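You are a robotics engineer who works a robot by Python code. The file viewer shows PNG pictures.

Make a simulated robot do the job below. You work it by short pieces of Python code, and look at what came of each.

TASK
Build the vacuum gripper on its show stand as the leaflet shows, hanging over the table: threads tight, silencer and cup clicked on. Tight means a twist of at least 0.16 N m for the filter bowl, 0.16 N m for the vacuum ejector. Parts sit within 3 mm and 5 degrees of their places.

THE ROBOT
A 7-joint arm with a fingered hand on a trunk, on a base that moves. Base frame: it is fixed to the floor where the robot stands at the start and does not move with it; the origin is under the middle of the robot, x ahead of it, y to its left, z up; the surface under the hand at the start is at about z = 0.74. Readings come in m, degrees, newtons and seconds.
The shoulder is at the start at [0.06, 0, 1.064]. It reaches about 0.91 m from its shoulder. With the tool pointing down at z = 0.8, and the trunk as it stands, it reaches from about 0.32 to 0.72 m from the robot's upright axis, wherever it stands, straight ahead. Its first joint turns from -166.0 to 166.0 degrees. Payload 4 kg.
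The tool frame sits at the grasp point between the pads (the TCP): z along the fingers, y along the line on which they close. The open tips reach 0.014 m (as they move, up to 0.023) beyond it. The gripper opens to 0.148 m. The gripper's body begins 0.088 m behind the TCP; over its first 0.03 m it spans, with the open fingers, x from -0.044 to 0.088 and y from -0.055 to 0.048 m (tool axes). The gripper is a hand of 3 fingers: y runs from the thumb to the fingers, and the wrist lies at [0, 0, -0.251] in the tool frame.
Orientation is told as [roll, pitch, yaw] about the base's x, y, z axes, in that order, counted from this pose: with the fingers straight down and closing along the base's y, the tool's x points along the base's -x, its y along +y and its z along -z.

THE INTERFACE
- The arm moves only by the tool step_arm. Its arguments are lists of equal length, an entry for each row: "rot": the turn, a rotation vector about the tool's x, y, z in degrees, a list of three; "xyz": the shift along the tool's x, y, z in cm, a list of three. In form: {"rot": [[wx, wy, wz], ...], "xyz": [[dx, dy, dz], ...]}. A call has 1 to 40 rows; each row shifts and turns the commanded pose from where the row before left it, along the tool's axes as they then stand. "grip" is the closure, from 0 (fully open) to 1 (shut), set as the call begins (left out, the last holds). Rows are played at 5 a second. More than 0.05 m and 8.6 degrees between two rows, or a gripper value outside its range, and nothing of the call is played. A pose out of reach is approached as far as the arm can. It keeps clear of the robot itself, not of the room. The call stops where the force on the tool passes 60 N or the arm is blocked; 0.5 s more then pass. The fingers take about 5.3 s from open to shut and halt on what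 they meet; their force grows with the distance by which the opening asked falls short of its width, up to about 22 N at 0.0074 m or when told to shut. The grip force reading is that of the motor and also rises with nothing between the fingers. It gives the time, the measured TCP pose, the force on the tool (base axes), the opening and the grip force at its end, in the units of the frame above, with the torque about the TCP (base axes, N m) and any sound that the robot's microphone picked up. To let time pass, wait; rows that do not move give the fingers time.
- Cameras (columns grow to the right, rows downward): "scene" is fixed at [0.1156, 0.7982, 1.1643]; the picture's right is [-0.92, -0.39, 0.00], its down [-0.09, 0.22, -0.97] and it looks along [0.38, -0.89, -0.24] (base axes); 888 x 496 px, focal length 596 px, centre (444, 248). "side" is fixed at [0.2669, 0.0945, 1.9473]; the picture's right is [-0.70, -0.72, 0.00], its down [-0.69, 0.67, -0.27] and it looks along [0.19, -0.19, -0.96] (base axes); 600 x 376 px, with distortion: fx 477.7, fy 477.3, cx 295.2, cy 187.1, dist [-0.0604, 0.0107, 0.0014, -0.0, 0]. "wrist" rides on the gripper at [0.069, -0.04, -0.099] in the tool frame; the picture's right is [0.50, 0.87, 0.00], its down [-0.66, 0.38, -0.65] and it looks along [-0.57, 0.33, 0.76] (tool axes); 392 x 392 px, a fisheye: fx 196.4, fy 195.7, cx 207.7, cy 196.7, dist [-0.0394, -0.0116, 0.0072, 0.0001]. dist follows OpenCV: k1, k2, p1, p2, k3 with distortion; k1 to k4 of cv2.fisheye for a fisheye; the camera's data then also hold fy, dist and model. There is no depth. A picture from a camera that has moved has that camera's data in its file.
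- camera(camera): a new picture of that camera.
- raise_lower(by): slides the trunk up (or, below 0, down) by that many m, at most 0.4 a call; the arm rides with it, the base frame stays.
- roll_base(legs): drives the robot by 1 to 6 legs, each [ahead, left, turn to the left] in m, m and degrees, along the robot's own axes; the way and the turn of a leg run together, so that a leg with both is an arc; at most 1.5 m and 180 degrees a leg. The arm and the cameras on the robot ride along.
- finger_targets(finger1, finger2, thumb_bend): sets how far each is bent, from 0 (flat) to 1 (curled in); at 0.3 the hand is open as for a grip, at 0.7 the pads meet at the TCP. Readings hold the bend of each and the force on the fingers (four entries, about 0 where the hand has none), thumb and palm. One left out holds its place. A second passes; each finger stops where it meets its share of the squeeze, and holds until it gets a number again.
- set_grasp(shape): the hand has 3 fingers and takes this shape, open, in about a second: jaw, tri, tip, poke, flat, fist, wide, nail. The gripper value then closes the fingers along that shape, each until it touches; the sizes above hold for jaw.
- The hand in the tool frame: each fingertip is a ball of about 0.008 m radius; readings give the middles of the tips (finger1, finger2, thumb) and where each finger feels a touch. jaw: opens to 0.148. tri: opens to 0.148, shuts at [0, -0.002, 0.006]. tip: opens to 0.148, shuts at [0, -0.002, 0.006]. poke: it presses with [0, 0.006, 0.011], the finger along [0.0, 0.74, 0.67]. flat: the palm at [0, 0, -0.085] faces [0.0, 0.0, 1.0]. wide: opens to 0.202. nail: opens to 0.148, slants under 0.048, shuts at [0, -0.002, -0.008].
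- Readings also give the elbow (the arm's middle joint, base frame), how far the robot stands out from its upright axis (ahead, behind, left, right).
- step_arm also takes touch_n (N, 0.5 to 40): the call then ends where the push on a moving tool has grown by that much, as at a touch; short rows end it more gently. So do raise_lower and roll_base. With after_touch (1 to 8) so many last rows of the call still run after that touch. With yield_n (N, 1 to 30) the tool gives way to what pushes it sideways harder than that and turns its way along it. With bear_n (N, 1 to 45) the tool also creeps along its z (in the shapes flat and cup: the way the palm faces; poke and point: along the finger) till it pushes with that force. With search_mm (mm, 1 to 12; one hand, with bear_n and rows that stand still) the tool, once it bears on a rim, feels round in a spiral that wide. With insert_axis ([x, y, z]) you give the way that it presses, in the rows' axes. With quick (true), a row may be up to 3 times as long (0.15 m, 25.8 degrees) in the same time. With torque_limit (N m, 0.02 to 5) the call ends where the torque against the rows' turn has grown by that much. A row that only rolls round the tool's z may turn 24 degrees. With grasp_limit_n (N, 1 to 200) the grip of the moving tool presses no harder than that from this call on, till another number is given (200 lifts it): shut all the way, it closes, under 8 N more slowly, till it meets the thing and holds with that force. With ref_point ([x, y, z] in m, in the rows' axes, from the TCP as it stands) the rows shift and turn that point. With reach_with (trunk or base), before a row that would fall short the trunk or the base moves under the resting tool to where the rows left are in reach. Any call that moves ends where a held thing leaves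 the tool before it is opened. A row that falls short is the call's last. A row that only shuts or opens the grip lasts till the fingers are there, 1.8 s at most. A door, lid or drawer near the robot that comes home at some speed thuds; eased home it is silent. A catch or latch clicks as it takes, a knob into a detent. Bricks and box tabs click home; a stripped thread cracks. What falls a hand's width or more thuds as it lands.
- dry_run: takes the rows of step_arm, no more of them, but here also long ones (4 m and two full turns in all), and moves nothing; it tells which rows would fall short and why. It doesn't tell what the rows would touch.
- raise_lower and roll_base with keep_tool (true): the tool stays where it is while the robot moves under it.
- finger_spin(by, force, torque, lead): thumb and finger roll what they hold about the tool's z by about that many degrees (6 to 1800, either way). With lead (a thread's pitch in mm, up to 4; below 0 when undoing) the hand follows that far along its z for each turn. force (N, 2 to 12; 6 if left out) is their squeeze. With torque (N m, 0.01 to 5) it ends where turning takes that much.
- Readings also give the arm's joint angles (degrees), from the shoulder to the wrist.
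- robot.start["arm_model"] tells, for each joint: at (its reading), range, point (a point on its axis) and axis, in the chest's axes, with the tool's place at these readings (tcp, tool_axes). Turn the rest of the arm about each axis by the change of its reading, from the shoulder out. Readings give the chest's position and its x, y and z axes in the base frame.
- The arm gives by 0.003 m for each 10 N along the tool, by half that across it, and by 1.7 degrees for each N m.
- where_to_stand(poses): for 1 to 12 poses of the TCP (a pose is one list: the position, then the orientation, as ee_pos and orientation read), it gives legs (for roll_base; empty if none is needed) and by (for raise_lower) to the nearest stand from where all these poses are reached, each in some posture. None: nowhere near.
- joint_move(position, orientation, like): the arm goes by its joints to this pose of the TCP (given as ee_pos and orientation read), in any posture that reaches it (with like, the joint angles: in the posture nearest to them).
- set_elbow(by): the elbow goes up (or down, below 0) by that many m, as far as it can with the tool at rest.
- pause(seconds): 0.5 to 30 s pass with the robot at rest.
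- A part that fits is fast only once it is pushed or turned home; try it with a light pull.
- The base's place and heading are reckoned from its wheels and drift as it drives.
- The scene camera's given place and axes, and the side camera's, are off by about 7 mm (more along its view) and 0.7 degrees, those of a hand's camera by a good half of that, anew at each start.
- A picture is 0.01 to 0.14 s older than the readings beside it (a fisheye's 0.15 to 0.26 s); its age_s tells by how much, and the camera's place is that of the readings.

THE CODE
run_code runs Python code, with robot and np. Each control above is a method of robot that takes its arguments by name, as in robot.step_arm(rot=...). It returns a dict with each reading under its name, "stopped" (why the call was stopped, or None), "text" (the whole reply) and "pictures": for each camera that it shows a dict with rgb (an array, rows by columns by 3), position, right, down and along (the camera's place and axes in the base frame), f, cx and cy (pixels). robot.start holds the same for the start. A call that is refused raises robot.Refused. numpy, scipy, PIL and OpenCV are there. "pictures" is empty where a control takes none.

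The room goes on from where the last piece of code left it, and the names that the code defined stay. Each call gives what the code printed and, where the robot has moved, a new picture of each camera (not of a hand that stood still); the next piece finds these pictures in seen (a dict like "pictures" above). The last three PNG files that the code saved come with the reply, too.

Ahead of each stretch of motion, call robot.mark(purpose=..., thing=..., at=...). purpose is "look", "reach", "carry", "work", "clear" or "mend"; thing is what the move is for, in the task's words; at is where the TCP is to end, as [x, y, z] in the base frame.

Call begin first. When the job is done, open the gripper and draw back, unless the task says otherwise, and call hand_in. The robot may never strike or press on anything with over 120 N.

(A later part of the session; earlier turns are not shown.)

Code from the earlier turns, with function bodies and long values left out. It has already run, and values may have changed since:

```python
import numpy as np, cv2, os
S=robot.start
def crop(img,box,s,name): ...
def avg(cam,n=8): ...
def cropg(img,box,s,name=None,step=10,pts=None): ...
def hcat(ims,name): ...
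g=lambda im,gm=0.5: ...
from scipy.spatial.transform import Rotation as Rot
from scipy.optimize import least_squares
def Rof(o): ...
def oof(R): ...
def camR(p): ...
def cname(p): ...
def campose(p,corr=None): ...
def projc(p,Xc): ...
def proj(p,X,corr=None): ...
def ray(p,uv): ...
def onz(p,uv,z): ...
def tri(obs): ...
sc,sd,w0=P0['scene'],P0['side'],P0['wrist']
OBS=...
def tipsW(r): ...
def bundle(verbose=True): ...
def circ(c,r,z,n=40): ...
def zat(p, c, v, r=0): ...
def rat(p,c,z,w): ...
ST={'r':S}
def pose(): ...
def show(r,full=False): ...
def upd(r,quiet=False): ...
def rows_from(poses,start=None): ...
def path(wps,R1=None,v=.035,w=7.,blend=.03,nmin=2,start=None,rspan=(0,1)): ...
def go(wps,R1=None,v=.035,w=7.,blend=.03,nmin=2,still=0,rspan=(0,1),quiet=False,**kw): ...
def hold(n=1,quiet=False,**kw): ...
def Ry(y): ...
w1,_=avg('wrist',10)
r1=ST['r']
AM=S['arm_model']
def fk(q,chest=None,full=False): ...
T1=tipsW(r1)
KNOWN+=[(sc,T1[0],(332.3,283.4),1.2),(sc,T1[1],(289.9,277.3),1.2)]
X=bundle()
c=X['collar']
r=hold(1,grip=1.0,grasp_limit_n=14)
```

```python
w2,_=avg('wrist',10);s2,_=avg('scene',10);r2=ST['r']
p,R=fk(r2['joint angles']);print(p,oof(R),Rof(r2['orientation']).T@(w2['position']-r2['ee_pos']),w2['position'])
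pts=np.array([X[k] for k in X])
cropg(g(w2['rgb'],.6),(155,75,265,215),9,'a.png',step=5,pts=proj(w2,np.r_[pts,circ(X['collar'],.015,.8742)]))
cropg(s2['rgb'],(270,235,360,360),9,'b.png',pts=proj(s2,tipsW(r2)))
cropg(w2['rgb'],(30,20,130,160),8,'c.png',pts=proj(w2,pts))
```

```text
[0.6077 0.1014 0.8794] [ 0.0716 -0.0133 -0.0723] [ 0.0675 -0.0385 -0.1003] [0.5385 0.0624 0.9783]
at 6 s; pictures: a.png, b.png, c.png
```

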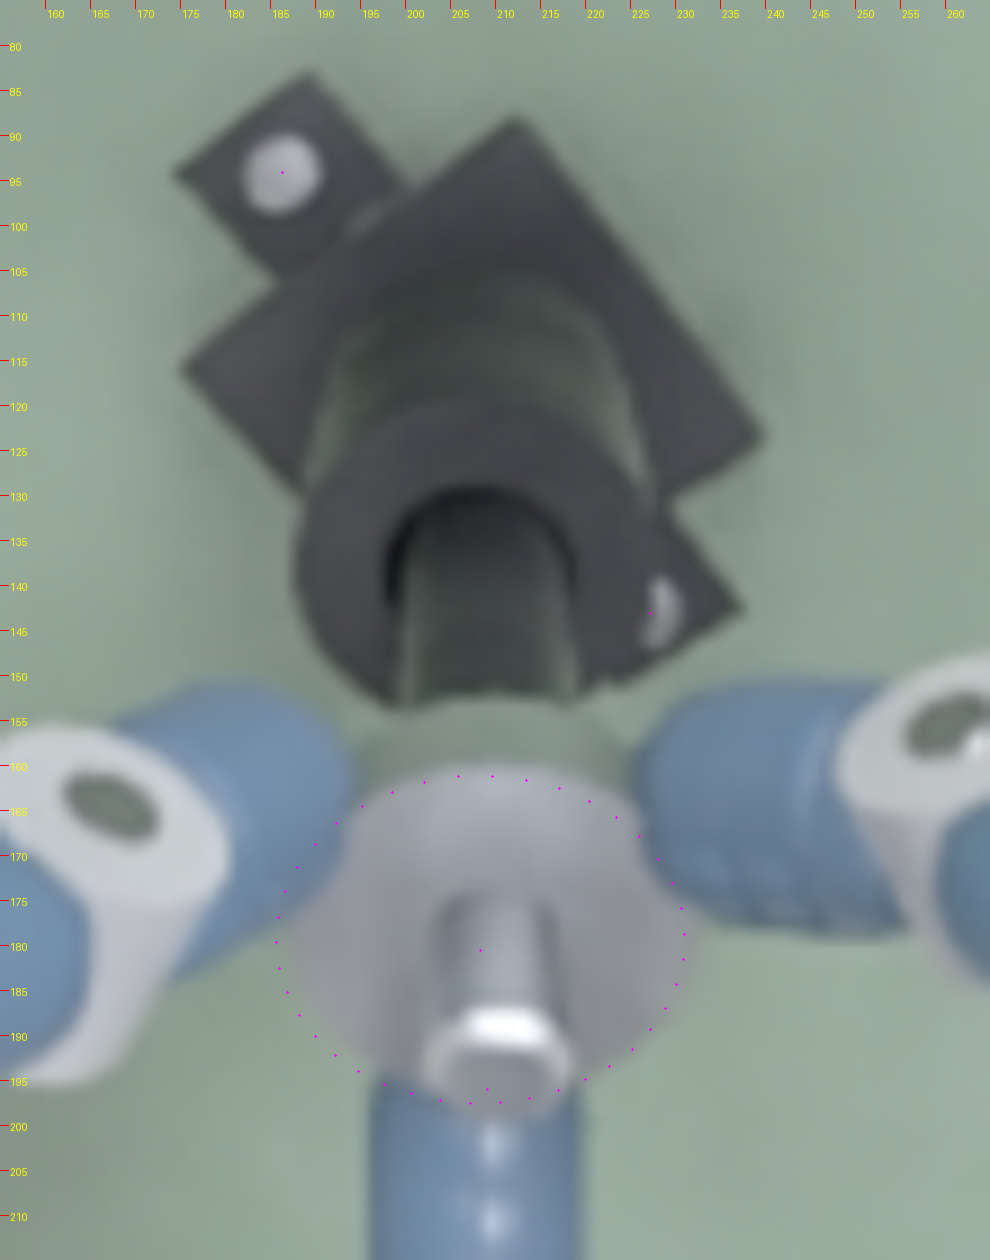

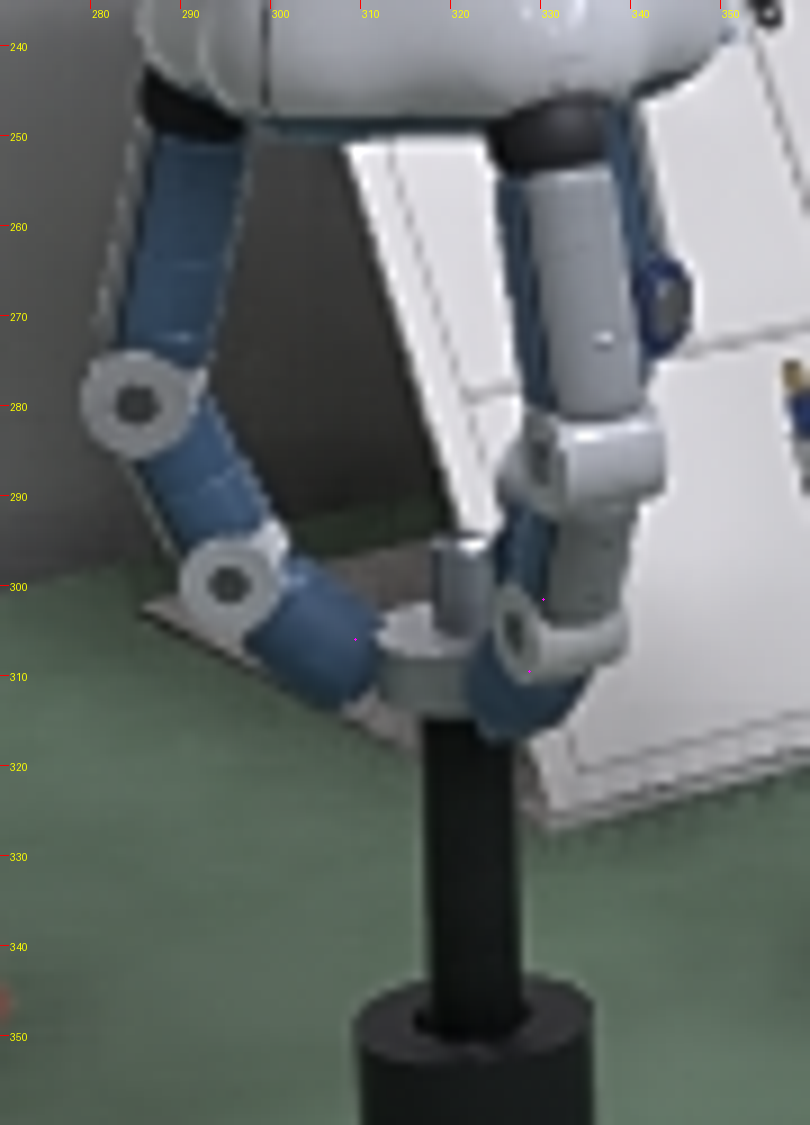

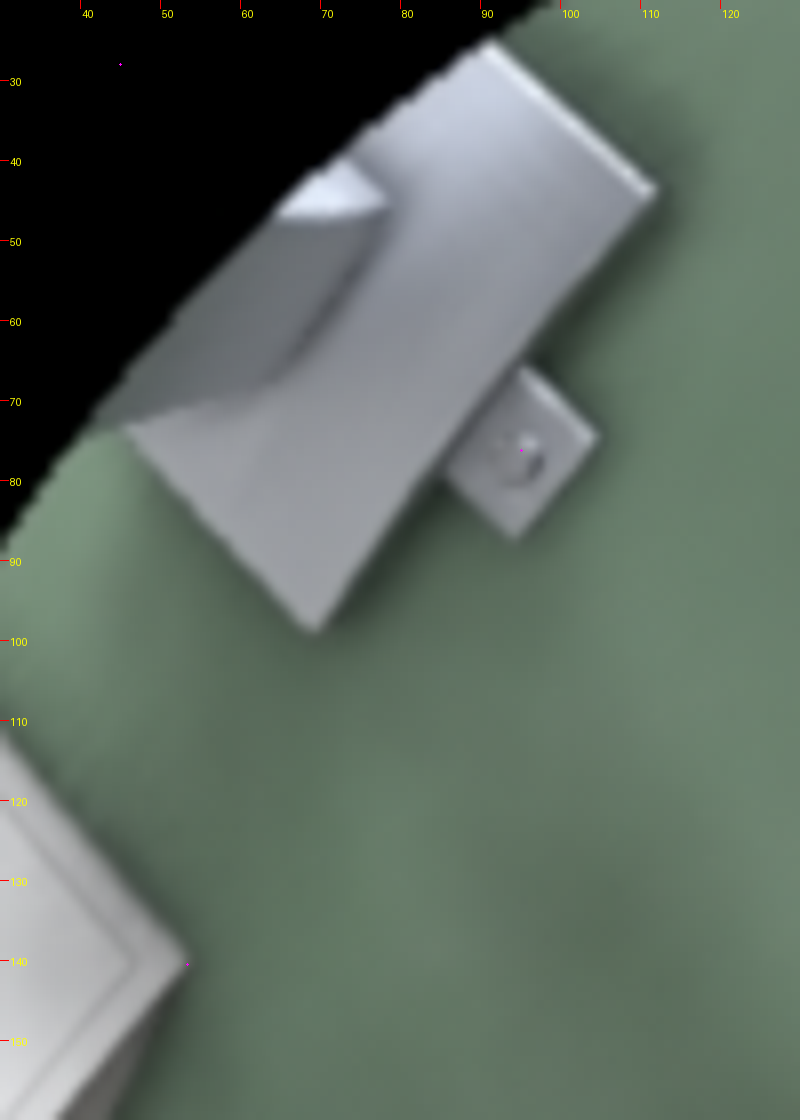

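```python
CAMOFF=np.array([.069,-.040,-.100])
RC=Rot.from_matrix([Rof(a['orientation']).T@camR(b) for a,b in ((S,w0),(r1,w1),(r2,w2))]).mean().as_matrix()
print(RC)
def pose():
    w=robot.camera(camera='wrist')['pictures']['wrist']
    R=camR(w)@RC.T
    return w['position']-R@CAMOFF,R
def pp(): 
    p,R=pose();print('POSE',p,oof(R));return p,R
p,R=pp()
robot.mark(purpose='carry',thing='stem into the bush of the show stand',at=[.4674,-.0752,.979])
r=go([[p[0],p[1],1.01],[.53,.005,1.12],[.4674,-.0752,1.118]],Ry(0),v=.03,blend=.05,still=1)
pp()
```

```text
[[ 0.5011 -0.6563 -0.5641]
 [ 0.8654  0.3787  0.3281]
 [-0.0017 -0.6526  0.7577]]
POSE [0.6078 0.1022 0.8784] [-0.0301 -0.1171 -0.1283]
t: 10.0 | ee_pos: [0.4674, -0.0774, 1.1178] | orientation: [-0.1, 0.2, 0.4] | ft_force: [-0.5, 0.0, -0.4] | ft_torque: [-0.05, 0.0, 0.0] | gripper_width: 0.0259 | finger_force: 13.6 | bend: [0.63, 0.65, 0.63] | finger forces: [14.2, 10.7, 0.1, 0.0, 13.9, 0.1] | fingertips: [[0.0184, 0.0104, 0.0053], [-0.0159, 0.0094, 0.0045], [0.0, -0.02, 0.0054]] | touch: [[0.0139, 0.0068, 0.0054], [-0.0118, 0.0074, 0.0049], [0.0014, -0.0158, 0.0049]] | joint angles: [38.0, 10.9, 32.3, 90.7, -6.0, 80.3, -95.6] | joints allow a turn about the tool's z of: [270.0, -80.0]
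POSE [ 0.4687 -0.077   1.1169] [-0.1625  0.0408  0.379 ]
at 10 s; pictures: scene, wrist, side
```

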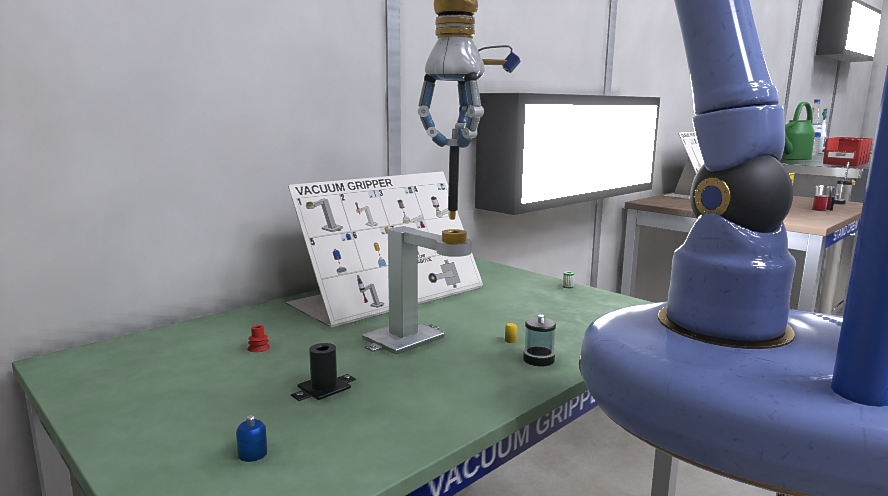

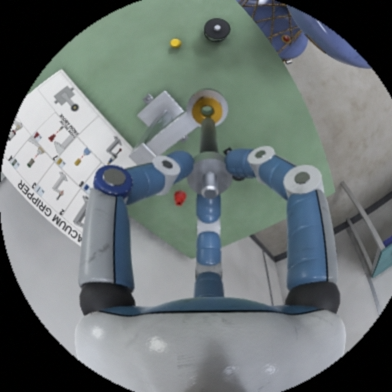

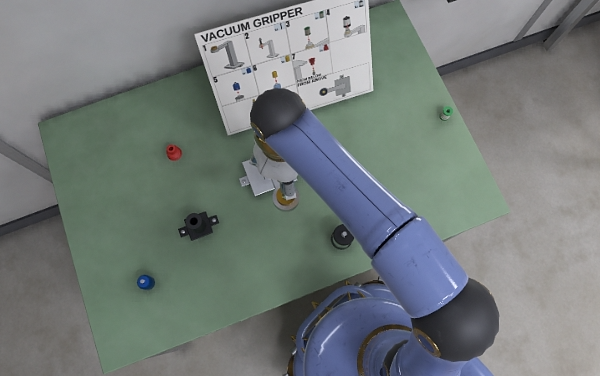

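```python
w3,_=avg('wrist',12);s3,_=avg('scene',12);d3,_=avg('side',12);r3=ST['r']
p,R=pp()
pts=np.array([X[k] for k in X])
ax=np.array([p+R@[0,0,z] for z in np.arange(0,.14,.01)])
hcat([cropg(g(w3['rgb'],.7),(180,80,235,165),13,step=5,pts=proj(w3,np.r_[ax,circ(X['bush'],.02,.9632),[X['bush']]])),cropg(g(s3['rgb'],.7),(425,125,485,262),8,step=5,pts=proj(s3,np.r_[ax,[X['bush']]]))],'a.png')
cropg(w3['rgb'],(0,60,150,260),6,'b.png',pts=proj(w3,pts))
cropg(w3['rgb'],(130,10,250,110),10,'c.png',pts=proj(w3,pts))
```

```text
POSE [ 0.4687 -0.077   1.1169] [-0.1625  0.0408  0.379 ]
at 10 s; pictures: a.png, b.png, c.png
```

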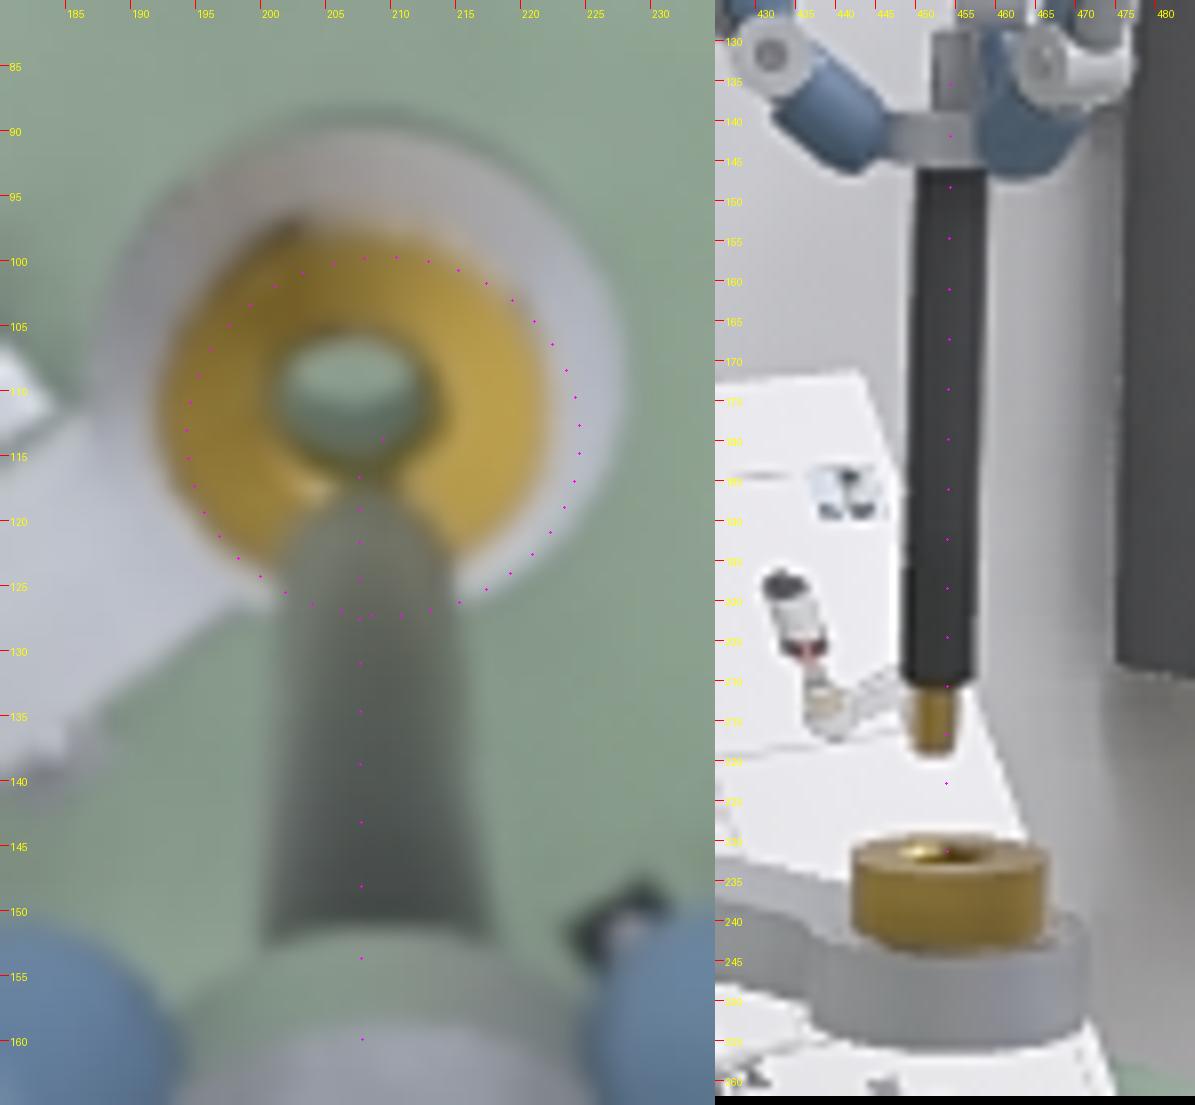

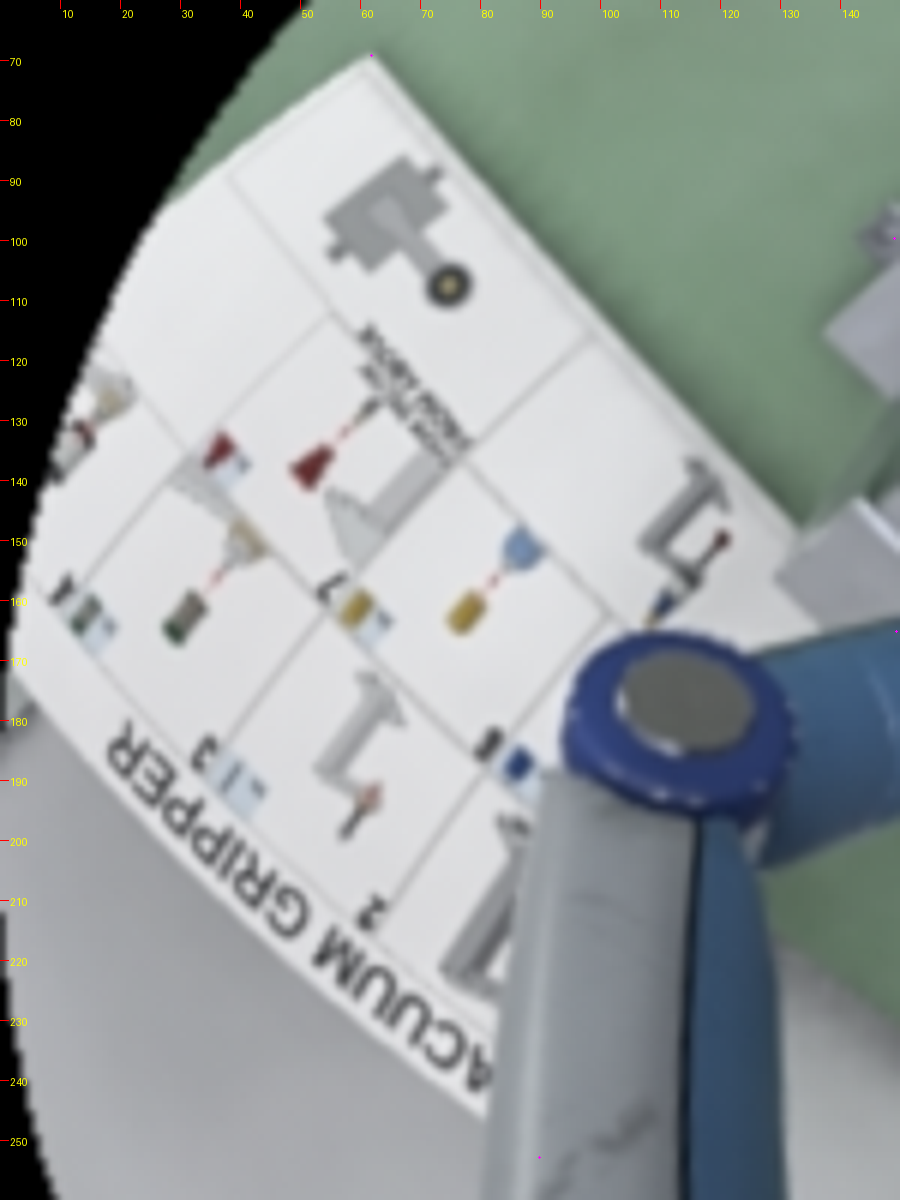

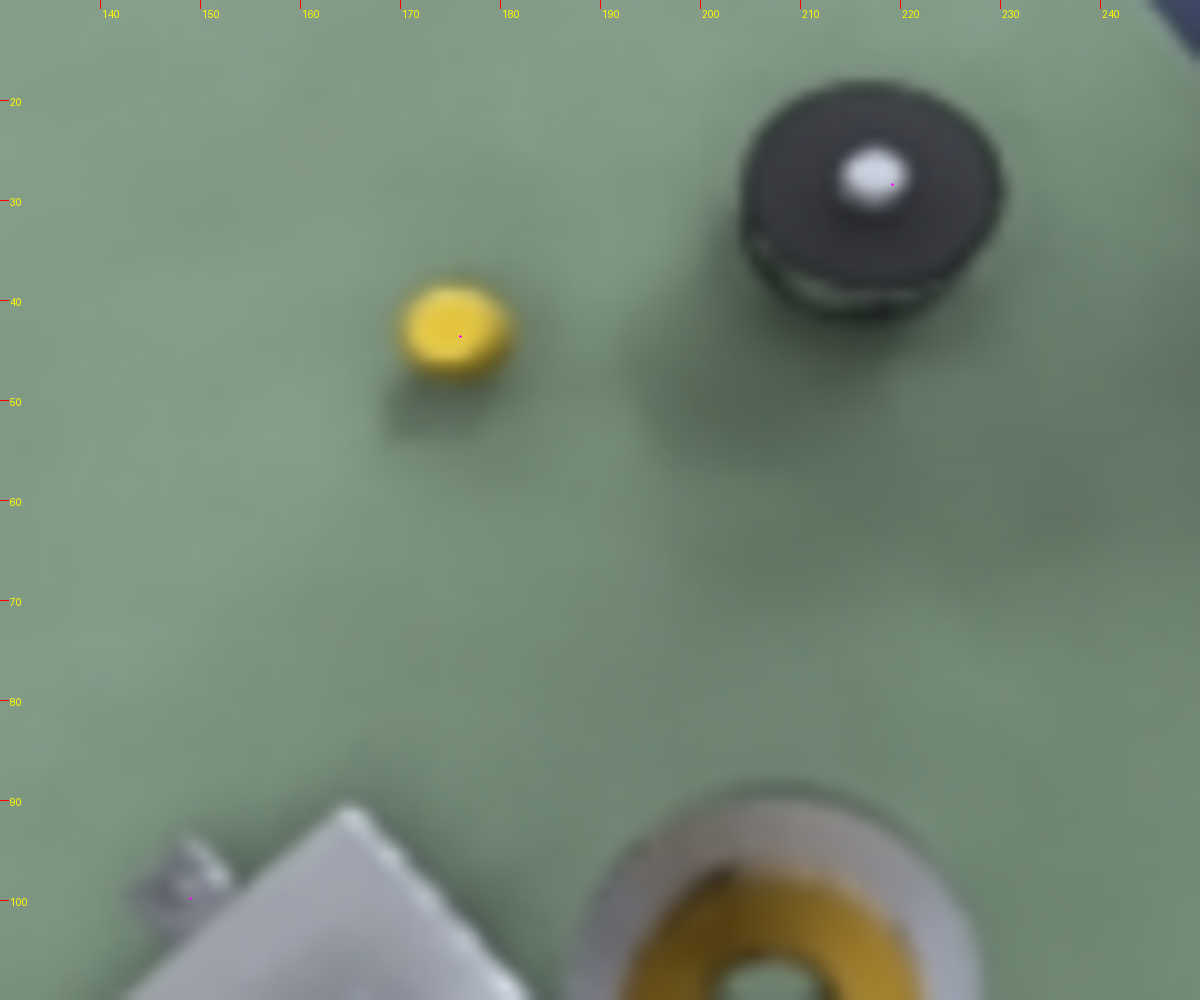

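```python
p,R=pose()
R1=Rot.from_rotvec([-.009,.018,0]).as_matrix()@R
B=np.array([.4684,-.078])
robot.mark(purpose='carry',thing='stem into the bush of the show stand',at=[B[0],B[1],.978])
r=go([[B[0],B[1],1.104],[B[0],B[1],.976]],R1,v=.006,blend=.005,rspan=(0,.08),touch_n=4)
pp()
```

```text
t: 17.4 | ee_pos: [0.4683, -0.0765, 0.9806] | orientation: [-0.4, 1.2, 0.4] | ft_force: [0.2, 0.0, 0.5] | ft_torque: [0.03, 0.0, -0.03] | gripper_width: 0.027 | finger_force: 13.1 | bend: [0.63, 0.64, 0.63] | finger forces: [12.9, 10.3, 0.0, 0.1, 13.8, 0.0] | fingertips: [[0.0184, 0.0104, 0.0053], [-0.0159, 0.0094, 0.0045], [0.0, -0.02, 0.0054]] | touch: [[0.014, 0.0069, 0.0053], [-0.0121, 0.0064, 0.007], [0.0006, -0.0157, 0.0055]] | joint angles: [35.3, 18.2, 29.9, 106.8, -11.2, 58.8, -91.0] | joints allow a turn about the tool's z of: [280.0, -120.0] | stopped in row 31: the force on the tool changed by as much as was asked; the commanded pose now lies on the row's line, as far along as the tool got
POSE [ 0.4691 -0.0751  0.9805] [-0.4977  0.9844  0.3244]
at 17 s; pictures: scene, wrist, side
```

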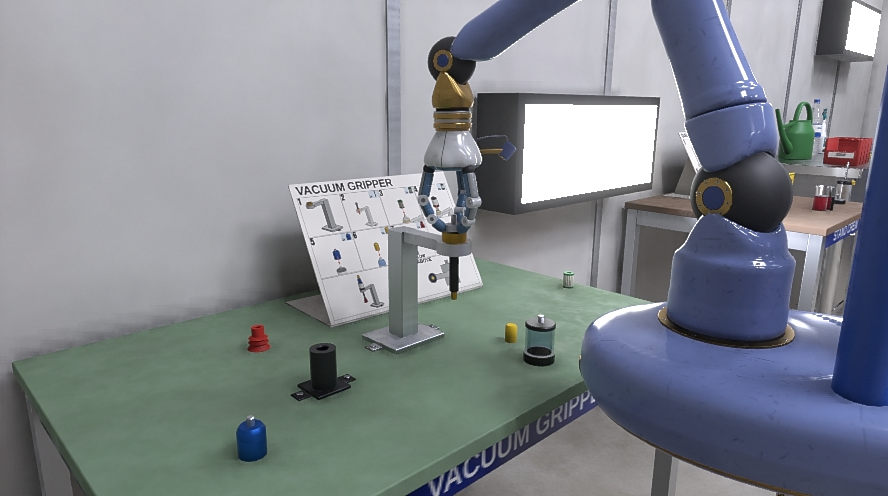

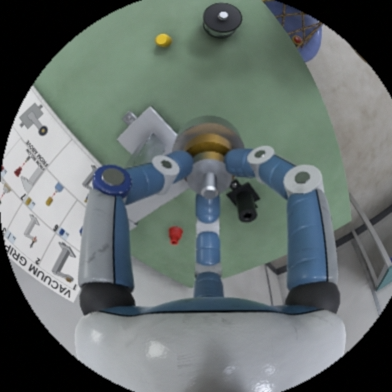

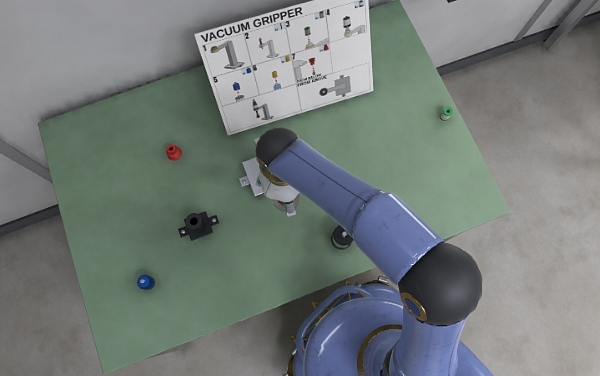

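```python
w4,_=avg('wrist',12);s4,_=avg('scene',12);r4=ST['r']
p4,R4=pp()
pts=np.array([X[k] for k in X])
hcat([cropg(g(w4['rgb'],.7),(165,105,250,210),9,step=5,pts=proj(w4,np.r_[circ(X['bush'],.02,.9632),circ(X['bush'],.0287,.947)])),cropg(g(s4['rgb'],.7),(425,195,485,305),9,step=5)],'a.png')
cropg(w4['rgb'],(110,0,250,140),8,'c.png',pts=proj(w4,pts))
F=X['filttop']
for yaw in (0,-30,-45,-60):
    rot,xyz=rows_from(path([[p4[0],p4[1],1.04],[F[0],F[1],.93],[F[0],F[1],.81],[F[0],F[1],.765]],Ry(yaw),blend=.05,v=.04))
    print(yaw,len(rot),robot.dry_run(rot=rot,xyz=xyz)['text'])
print(X['lf2'],X['lf1'],X['lf3'],X['lf3']-X['lf1']+X['lf2'])
```

```text
POSE [ 0.4691 -0.0751  0.9805] [-0.4977  0.9844  0.3244]
0 25 every row is in reach
fingertips at the last pose, as now bent (base frame): [[0.35, -0.57, 0.76], [0.385, -0.571, 0.759], [0.369, -0.6, 0.759]]
-30 25 every row is in reach
fingertips at the last pose, as now bent (base frame): [[0.357, -0.562, 0.76], [0.387, -0.58, 0.759], [0.359, -0.597, 0.76]]
-45 25 every row is in reach
fingertips at the last pose, as now bent (base frame): [[0.363, -0.559, 0.76], [0.387, -0.585, 0.759], [0.355, -0.594, 0.76]]
-60 25 every row is in reach
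fingertips at the last pose, as now bent (base frame): [[0.368, -0.559, 0.76], [0.384, -0.589, 0.759], [0.351, -0.59, 0.76]]
[ 0.5584 -0.4928  0.7441] [ 0.7397 -0.1146  0.744 ] [ 0.8725 -0.1803  1.0052] [ 0.6912 -0.5585  1.0053]
at 17 s; pictures: scene, wrist, side, a.png, c.png
```

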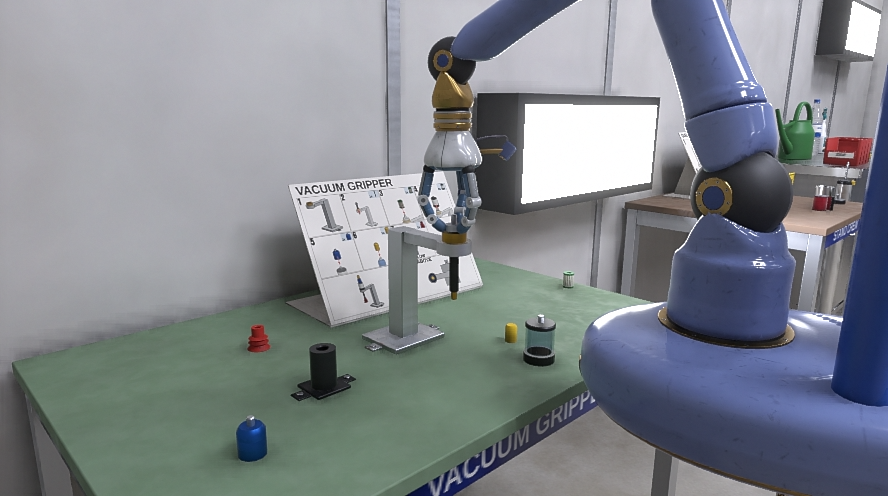

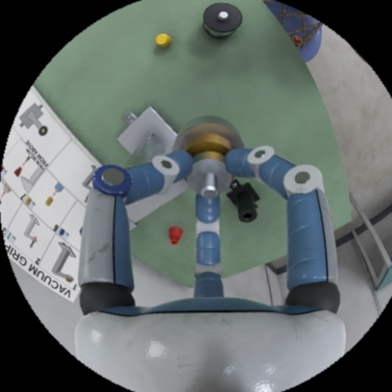

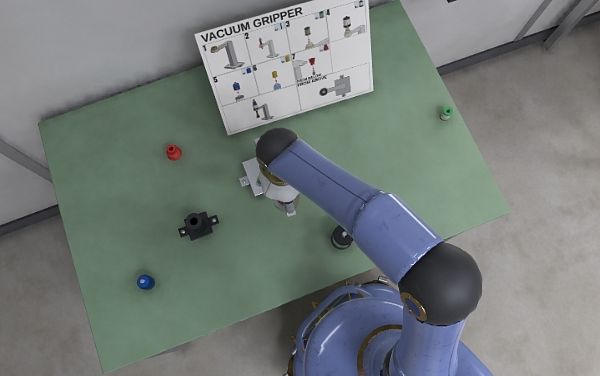

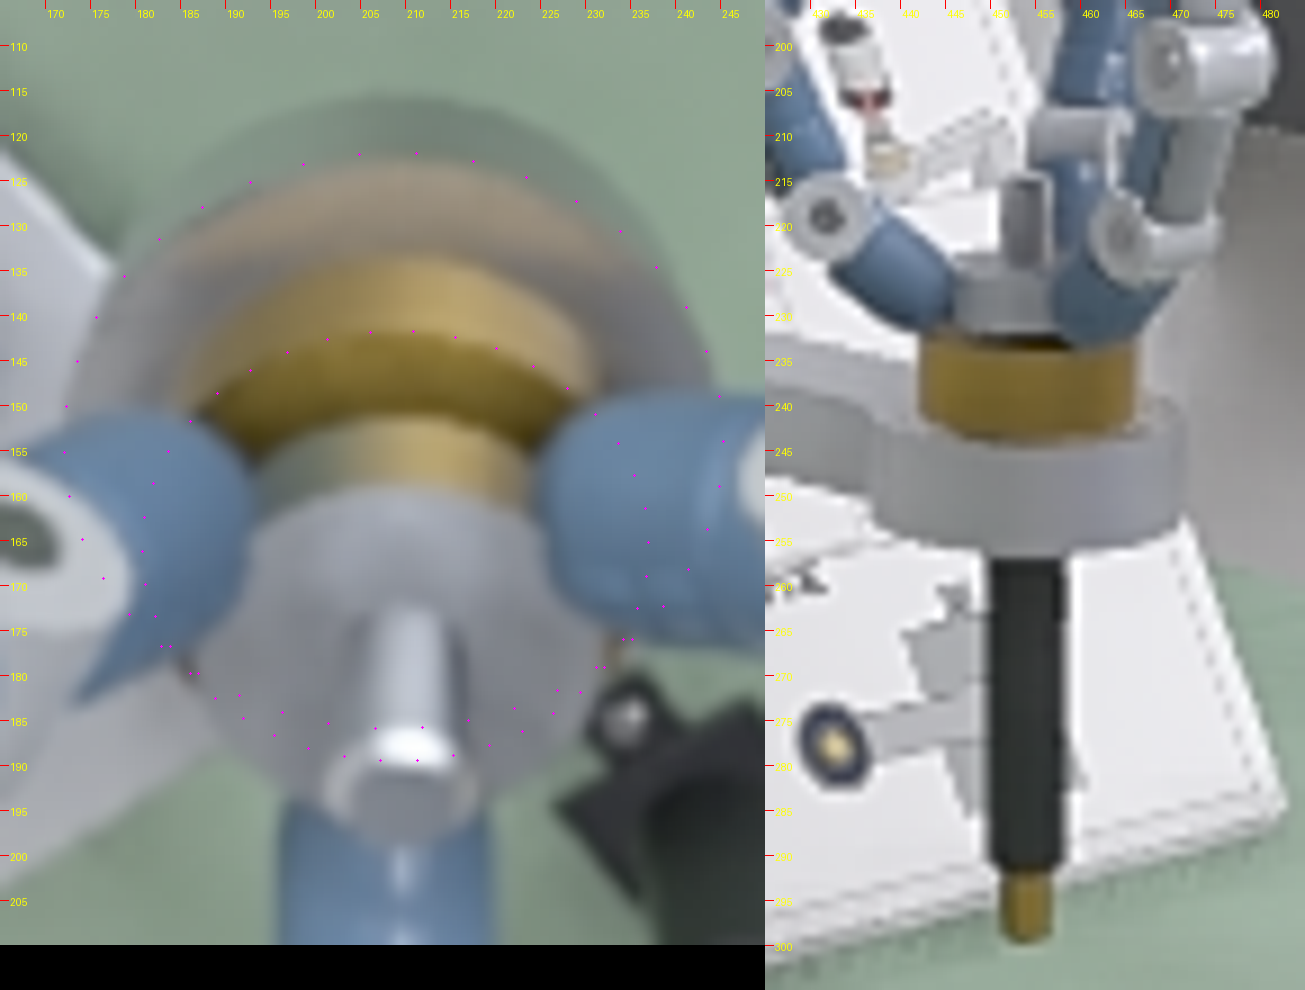

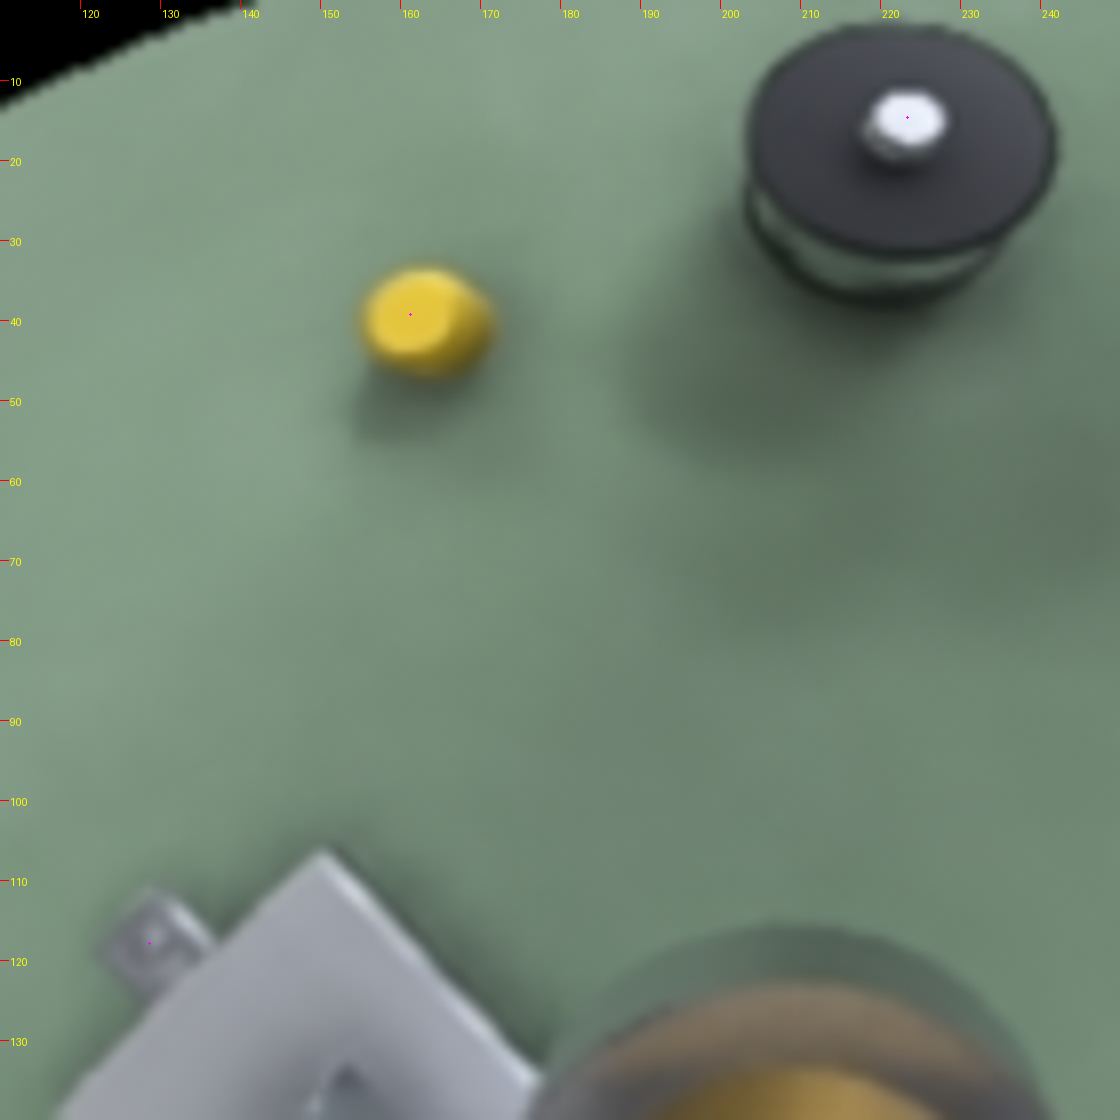

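```python
def meas():
    w=robot.camera(camera='wrist')['pictures']['wrist']
    R=camR(w)@RC.T;r=ST['r']
    R=Rot.from_matrix([R,Rof(r['orientation'])]).mean().as_matrix()
    return .5*(w['position']-R@np.array([.069,-.040,-.1005]))+.5*np.array(r['ee_pos']),R
CMD=[np.array([.4682,-.0758,.9805]),Rof([-.45,1.1,.3])]
def pose(): return CMD[0].copy(),CMD[1].copy()
def fuse(gp=.2,gr=.2):
    p,R=meas();CMD[0]=CMD[0]+np.array(gp)*(p-CMD[0]);CMD[1]=Rot.from_rotvec(np.array(gr)*Rot.from_matrix(R@CMD[1].T).as_rotvec()).as_matrix()@CMD[1]
def pp():
    p,R=meas();print('CMD',CMD[0],oof(CMD[1]).round(2),'MEAS',p,oof(R).round(2));return pose()
def go(wps,R1=None,v=.035,w=7.,blend=.03,nmin=2,still=0,rspan=(0,1),quiet=False,gain=.2,**kw):
    ps=path(wps,R1,v,w,blend,nmin,rspan=rspan)
    return play(ps,still,quiet,gain,**kw)
def play(ps,still=0,quiet=False,gain=.2,**kw):
    rot,xyz=rows_from(ps)
    rot+=[[0,0,0]]*still;xyz+=[[0,0,0]]*still
    assert len(rot)<=40,len(rot)
    r=upd(robot.step_arm(rot=rot,xyz=xyz,**kw),quiet)
    if r['stopped']:
        p,R=meas();allp=[tuple(CMD)]+ps;best=None
        for (a,A),(b,Bm) in zip(allp[:-1],allp[1:]):
            rv=Rot.from_matrix(Bm@A.T).as_rotvec()
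            for t in np.linspace(0,1,41):
                q=a+t*(b-a);Q=Rot.from_rotvec(t*rv).as_matrix()@A
                e=np.sum((q-p)**2)+(.1*Rot.from_matrix(Q@R.T).magnitude())**2
                if best is None or e<best[0]: best=(e,q,Q)
        CMD[0],CMD[1]=best[1],best[2]
    else: CMD[0],CMD[1]=ps[-1]
    fuse(gain,gain)
    if not quiet: pp()
    return r
robot.mark(purpose='clear',thing='stem',at=[.468,-.076,.9805])
hold(1,grip=.64)
robot.mark(purpose='reach',thing='filter element',at=[F[0],F[1],.77])
r=go([[.4682,-.0758,1.05],[.43,-.25,1.03],[F[0],F[1],.90],[F[0],F[1],.815]],Ry(-30),blend=.06,v=.04,still=1,rspan=(.08,.9))
```

```text
t: 18.8 | ee_pos: [0.4683, -0.0763, 0.9804] | orientation: [-0.4, 1.2, 0.4] | ft_force: [-0.1, -1.0, 0.1] | mean force: [-0.3, -0.36, 0.19] | ft_torque: [0.02, 0.01, -0.03] | gripper_width: 0.0546 | finger_force: 0.0 | bend: [0.56, 0.56, 0.55] | finger forces: [0.0, 0.0, 0.1, 0.1, 0.1, 0.0] | fingertips: [[0.0295, 0.0172, 0.0055], [-0.0298, 0.0179, 0.0065], [-0.0002, -0.0337, 0.0063]] | joint angles: [35.2, 18.2, 29.9, 106.8, -11.3, 58.8, -90.9] | joints allow a turn about the tool's z of: [280.0, -120.0]
t: 23.7 | ee_pos: [0.3703, -0.5782, 0.8131] | orientation: [-0.2, 0.1, -29.9] | ft_force: [0.3, -0.8, -0.3] | ft_torque: [0.02, 0.03, -0.01] | gripper_width: 0.0545 | finger_force: 0.1 | bend: [0.56, 0.56, 0.55] | finger forces: [0.1, 0.0, 0.0, 0.1, 0.1, 0.0] | fingertips: [[0.0295, 0.0172, 0.0055], [-0.0298, 0.0179, 0.0065], [-0.0003, -0.0353, 0.006]] | joint angles: [63.8, 76.0, 9.1, 28.8, -9.4, 75.8, -119.3] | joints allow a turn about the tool's z of: [300.0, -60.0]
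CMD [ 0.3719 -0.5786  0.8146] [ -0.04   0.03 -29.99] MEAS [ 0.3715 -0.5782  0.8131] [ -0.18   0.13 -29.94]
at 24 s; pictures: scene, wrist, side
```

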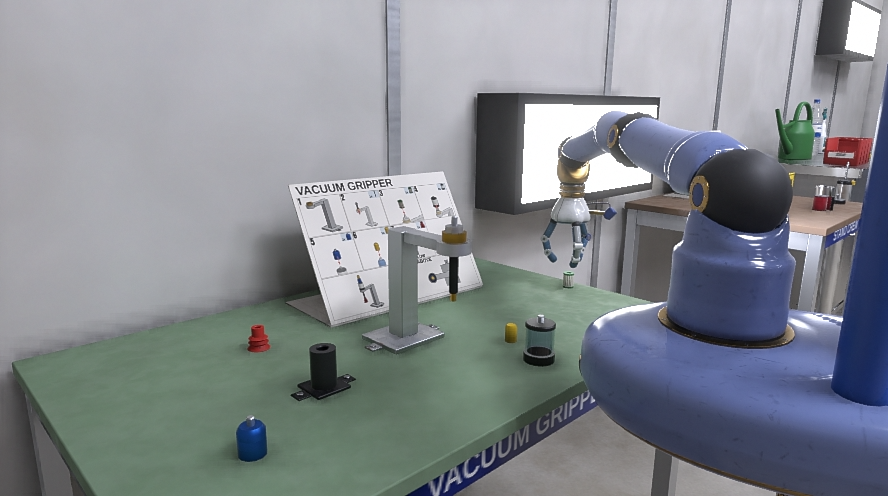

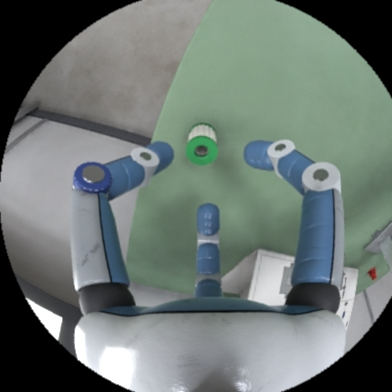

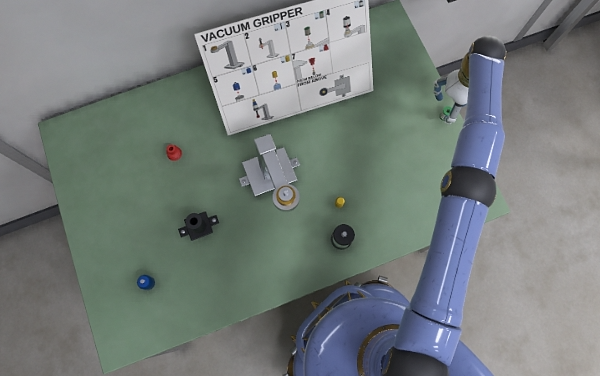

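```python
def wcmd(n=10):
    # wrist picture with the camera placed by the tracked pose
    w,_=avg('wrist',n);p,R=pose();Rc=R@RC
    w['rep']=(w['position'],camR(w))
    w['position']=p+R@np.array([.069,-.040,-.1005]);w['right'],w['down'],w['along']=Rc.T
    return w
w5=wcmd();s5,_=avg('scene',12);d5,_=avg('side',12);r5=ST['r']
hcat([cropg(w5['rgb'],(170,110,240,180),11,step=5,pts=proj(w5,np.r_[circ(F,.0126,F[2]),circ(F,.0126,.74)])),cropg(s5['rgb'],(535,215,600,295),10,step=5,pts=proj(s5,tipsW(r5)))],'a.png')
hcat([cropg(s5['rgb'],(425,205,485,310),9,step=5),cropg(d5['rgb'],(265,175,305,215),18,step=5)],'b.png')
```

```text
at 24 s; pictures: a.png, b.png
```

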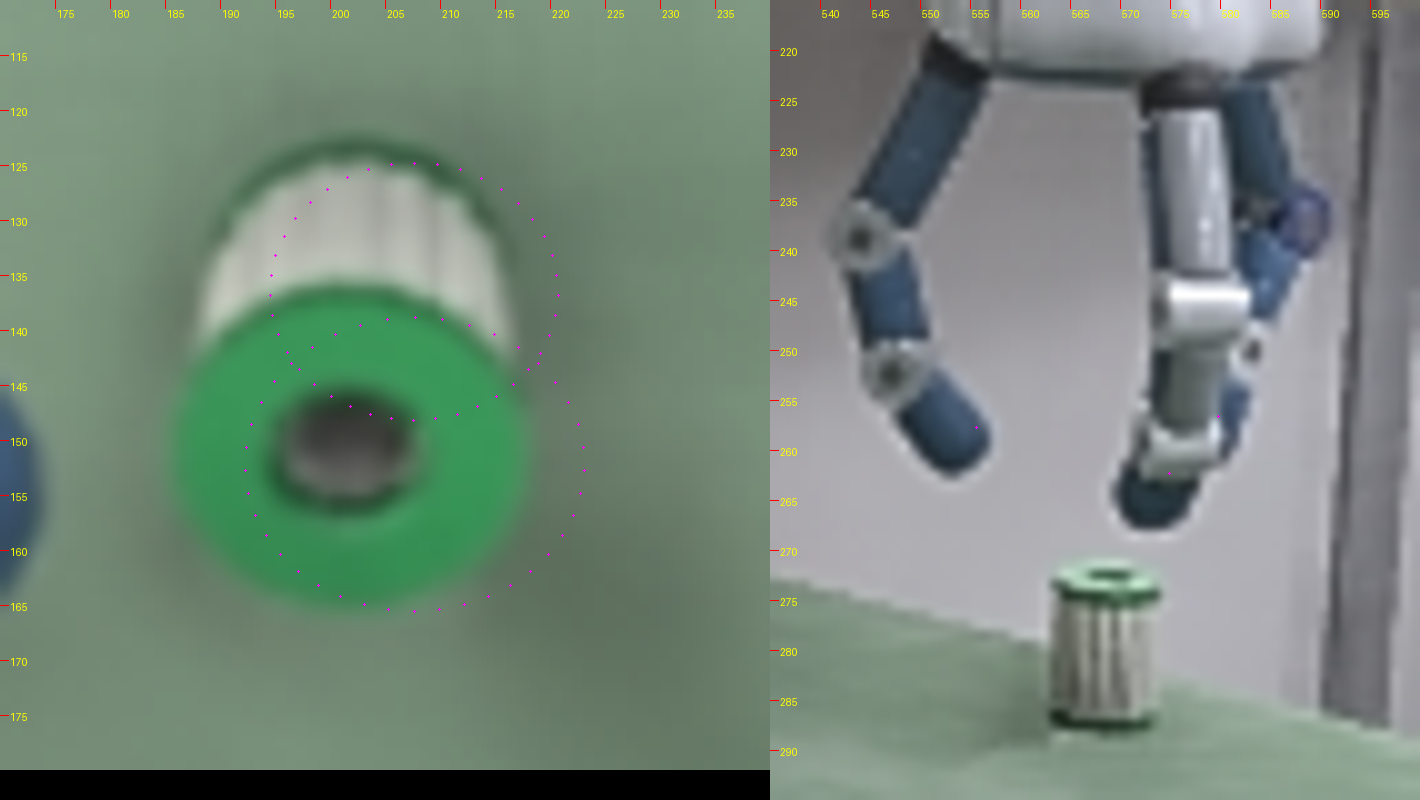

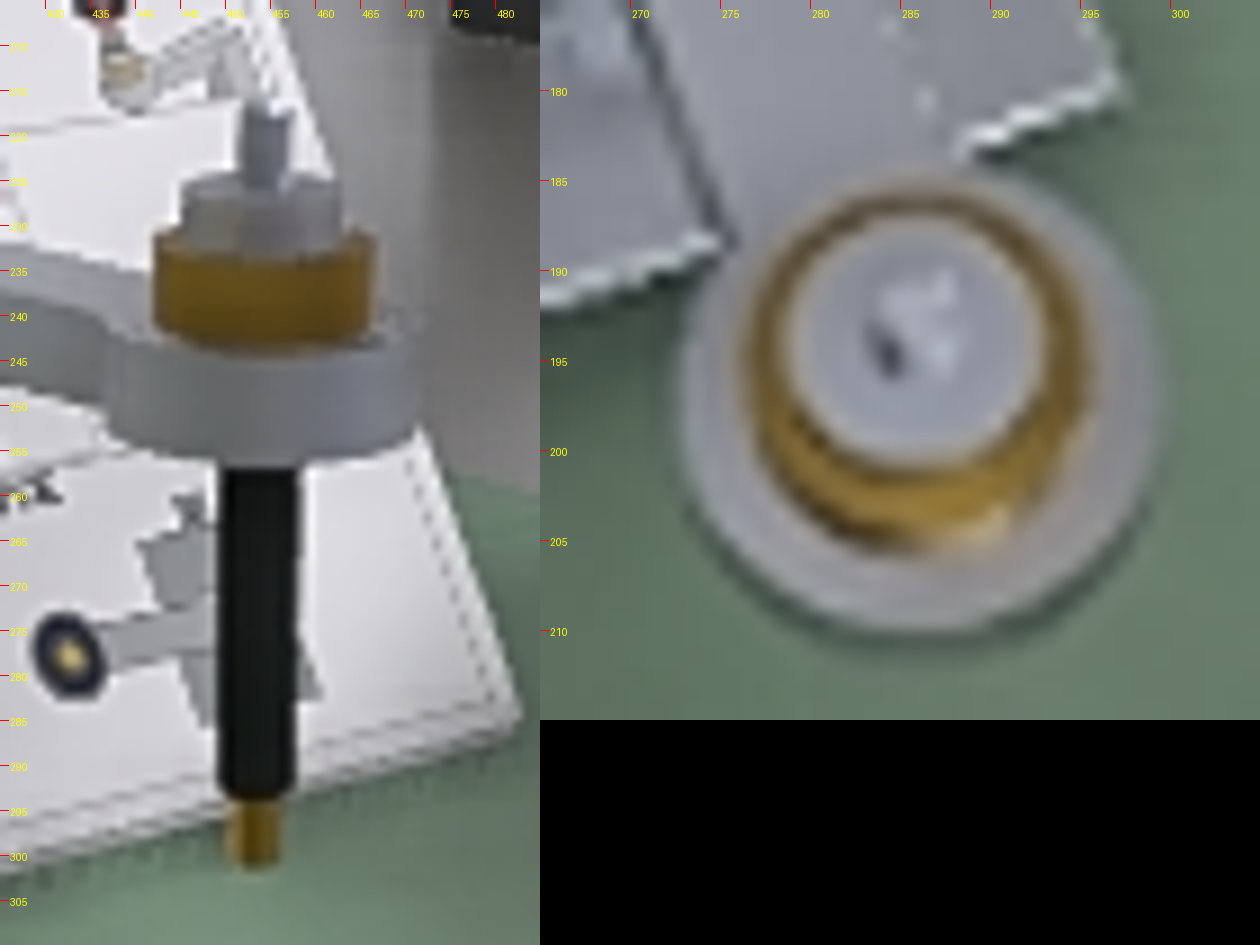

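```python
def fitcirc(p,box,z,c0,r0):
    # box: umin, umax, vmin, vmax of a level circle's outline (None where unseen)
    def res(x):
        q=proj(p,circ(x[:2],x[2],z,240));b=[q[:,0].min(),q[:,0].max(),q[:,1].min(),q[:,1].max()]
        return [a-m for a,m in zip(b,box) if m is not None]
    s=least_squares(res,[c0[0],c0[1],r0],x_scale=.001);return s.x,np.round(s.fun,2)
for z in (.773,.775,.777):
    x,e=fitcirc(w5,(185.6,218.4,137.0,165.6),z,F,.0126);print(z,x,e,'bottom v',[proj(w5,circ(x,x[2],zz))[:,1].min().round(1) for zz in (.738,.74,.742)],proj(sc,[x[0],x[1],z]),proj(sd,[x[0],x[1],z]))
print('nipple bottom',zat(sc,X['bush'],301.7,.004),'nipple top',zat(sc,X['bush'],294,.005),'spigot top',zat(sc,X['bush'],216.6))
```

```text
0.773 [ 0.3712 -0.5834  0.0134] [-0.02  0.02  0.02 -0.03] bottom v [np.float64(122.6), np.float64(123.3), np.float64(124.0)] [[569.462 272.048]] [[449.3205 109.7669]]
0.775 [ 0.3702 -0.5834  0.0132] [-0.02  0.02  0.02 -0.03] bottom v [np.float64(121.7), np.float64(122.4), np.float64(123.1)] [[569.9437 271.3029]] [[449.8358 109.7256]]
0.777 [ 0.3691 -0.5833  0.013 ] [-0.02  0.02  0.02 -0.03] bottom v [np.float64(120.9), np.float64(121.6), np.float64(122.2)] [[570.426  270.5569]] [[450.3528 109.6841]]
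nipple bottom 0.8441671691764022 nipple top 0.8579765953637715 spigot top 0.987840268029932
at 24 s; pictures: none, as the robot has not moved
```

```python
robot.mark(purpose='reach',thing='filter element',at=[.3702,-.5834,.767])
go([[.3702,-.5834,.797],[.3702,-.5834,.767]],Ry(-30),v=.02,blend=.015,grip=.70)
r=hold(1,grip=1.0,grasp_limit_n=9)
if .02<r['gripper_width']<.03 and r['finger_force']>5:
    robot.mark(purpose='carry',thing="filter element onto the stem's spigot",at=[.468,-.0758,1.002])
    r=go([[.3702,-.5834,.88],[.43,-.27,1.05],[.468,-.0758,1.05],[.468,-.0758,1.025]],Ry(0),blend=.06,v=.04,still=1,rspan=(.08,.9))
```

```text
t: 25.0 | ee_pos: [0.3699, -0.5858, 0.7661] | orientation: [-0.2, 0.1, -29.9] | ft_force: [0.2, 0.1, 0.1] | ft_torque: [0.0, 0.02, 0.01] | gripper_width: 0.0437 | finger_force: 0.0 | bend: [0.58, 0.58, 0.58] | finger forces: [0.1, 0.0, 0.0, 0.0, 0.0, 0.0] | fingertips: [[0.0258, 0.0151, 0.0053], [-0.0256, 0.015, 0.0064], [0.0003, -0.0302, 0.0063]] | joint angles: [62.3, 87.3, 2.4, 13.7, -2.6, 79.2, -121.8] | joints allow a turn about the tool's z of: [290.0, -50.0]
CMD [ 0.3702 -0.5837  0.7668] [ -0.04   0.02 -30.  ] MEAS [ 0.3703 -0.585   0.766 ] [ -0.19   0.11 -30.  ]
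t: 26.7 | ee_pos: [0.3699, -0.5859, 0.7657] | orientation: [-0.2, 0.1, -29.9] | ft_force: [0.3, -0.3, 0.5] | mean force: [0.14, -0.04, 0.17] | ft_torque: [0.01, -0.01, 0.01] | gripper_width: 0.0207 | finger_force: 9.2 | bend: [0.65, 0.64, 0.65] | finger forces: [7.4, 7.6, 0.0, 0.0, 7.5, 0.0] | fingertips: [[0.0162, 0.0093, 0.0051], [-0.0167, 0.0107, 0.0049], [0.0002, -0.016, 0.0048]] | touch: [[0.0113, 0.0072, 0.0049], [-0.0111, 0.0081, 0.0046], [-0.0007, -0.0102, 0.005]] | joint angles: [62.3, 87.2, 2.4, 13.7, -2.6, 79.1, -121.8] | joints allow a turn about the tool's z of: [290.0, -50.0]
t: 31.8 | ee_pos: [0.4671, -0.0762, 1.0246] | orientation: [-0.1, 0.4, 0.2] | ft_force: [-0.7, -0.1, 0.7] | ft_torque: [-0.02, 0.02, -0.03] | gripper_width: 0.021 | finger_force: 9.4 | bend: [0.65, 0.64, 0.65] | finger forces: [8.8, 8.5, 0.0, 0.1, 7.4, 0.1] | fingertips: [[0.0162, 0.0093, 0.0051], [-0.0167, 0.0107, 0.0049], [-0.0001, -0.0153, 0.0049]] | touch: [[0.0107, 0.007, 0.005], [-0.0106, 0.0079, 0.0049], [-0.0008, -0.0107, 0.0051]] | joint angles: [28.7, 13.3, 21.1, 103.4, -5.5, 64.5, -95.8] | joints allow a turn about the tool's z of: [280.0, -80.0]
CMD [ 0.468  -0.0758  1.0248] [-0.02  0.06  0.03] MEAS [ 0.4678 -0.0758  1.0239] [-0.08  0.32  0.15]
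at 32 s; pictures: scene, wrist, side
```

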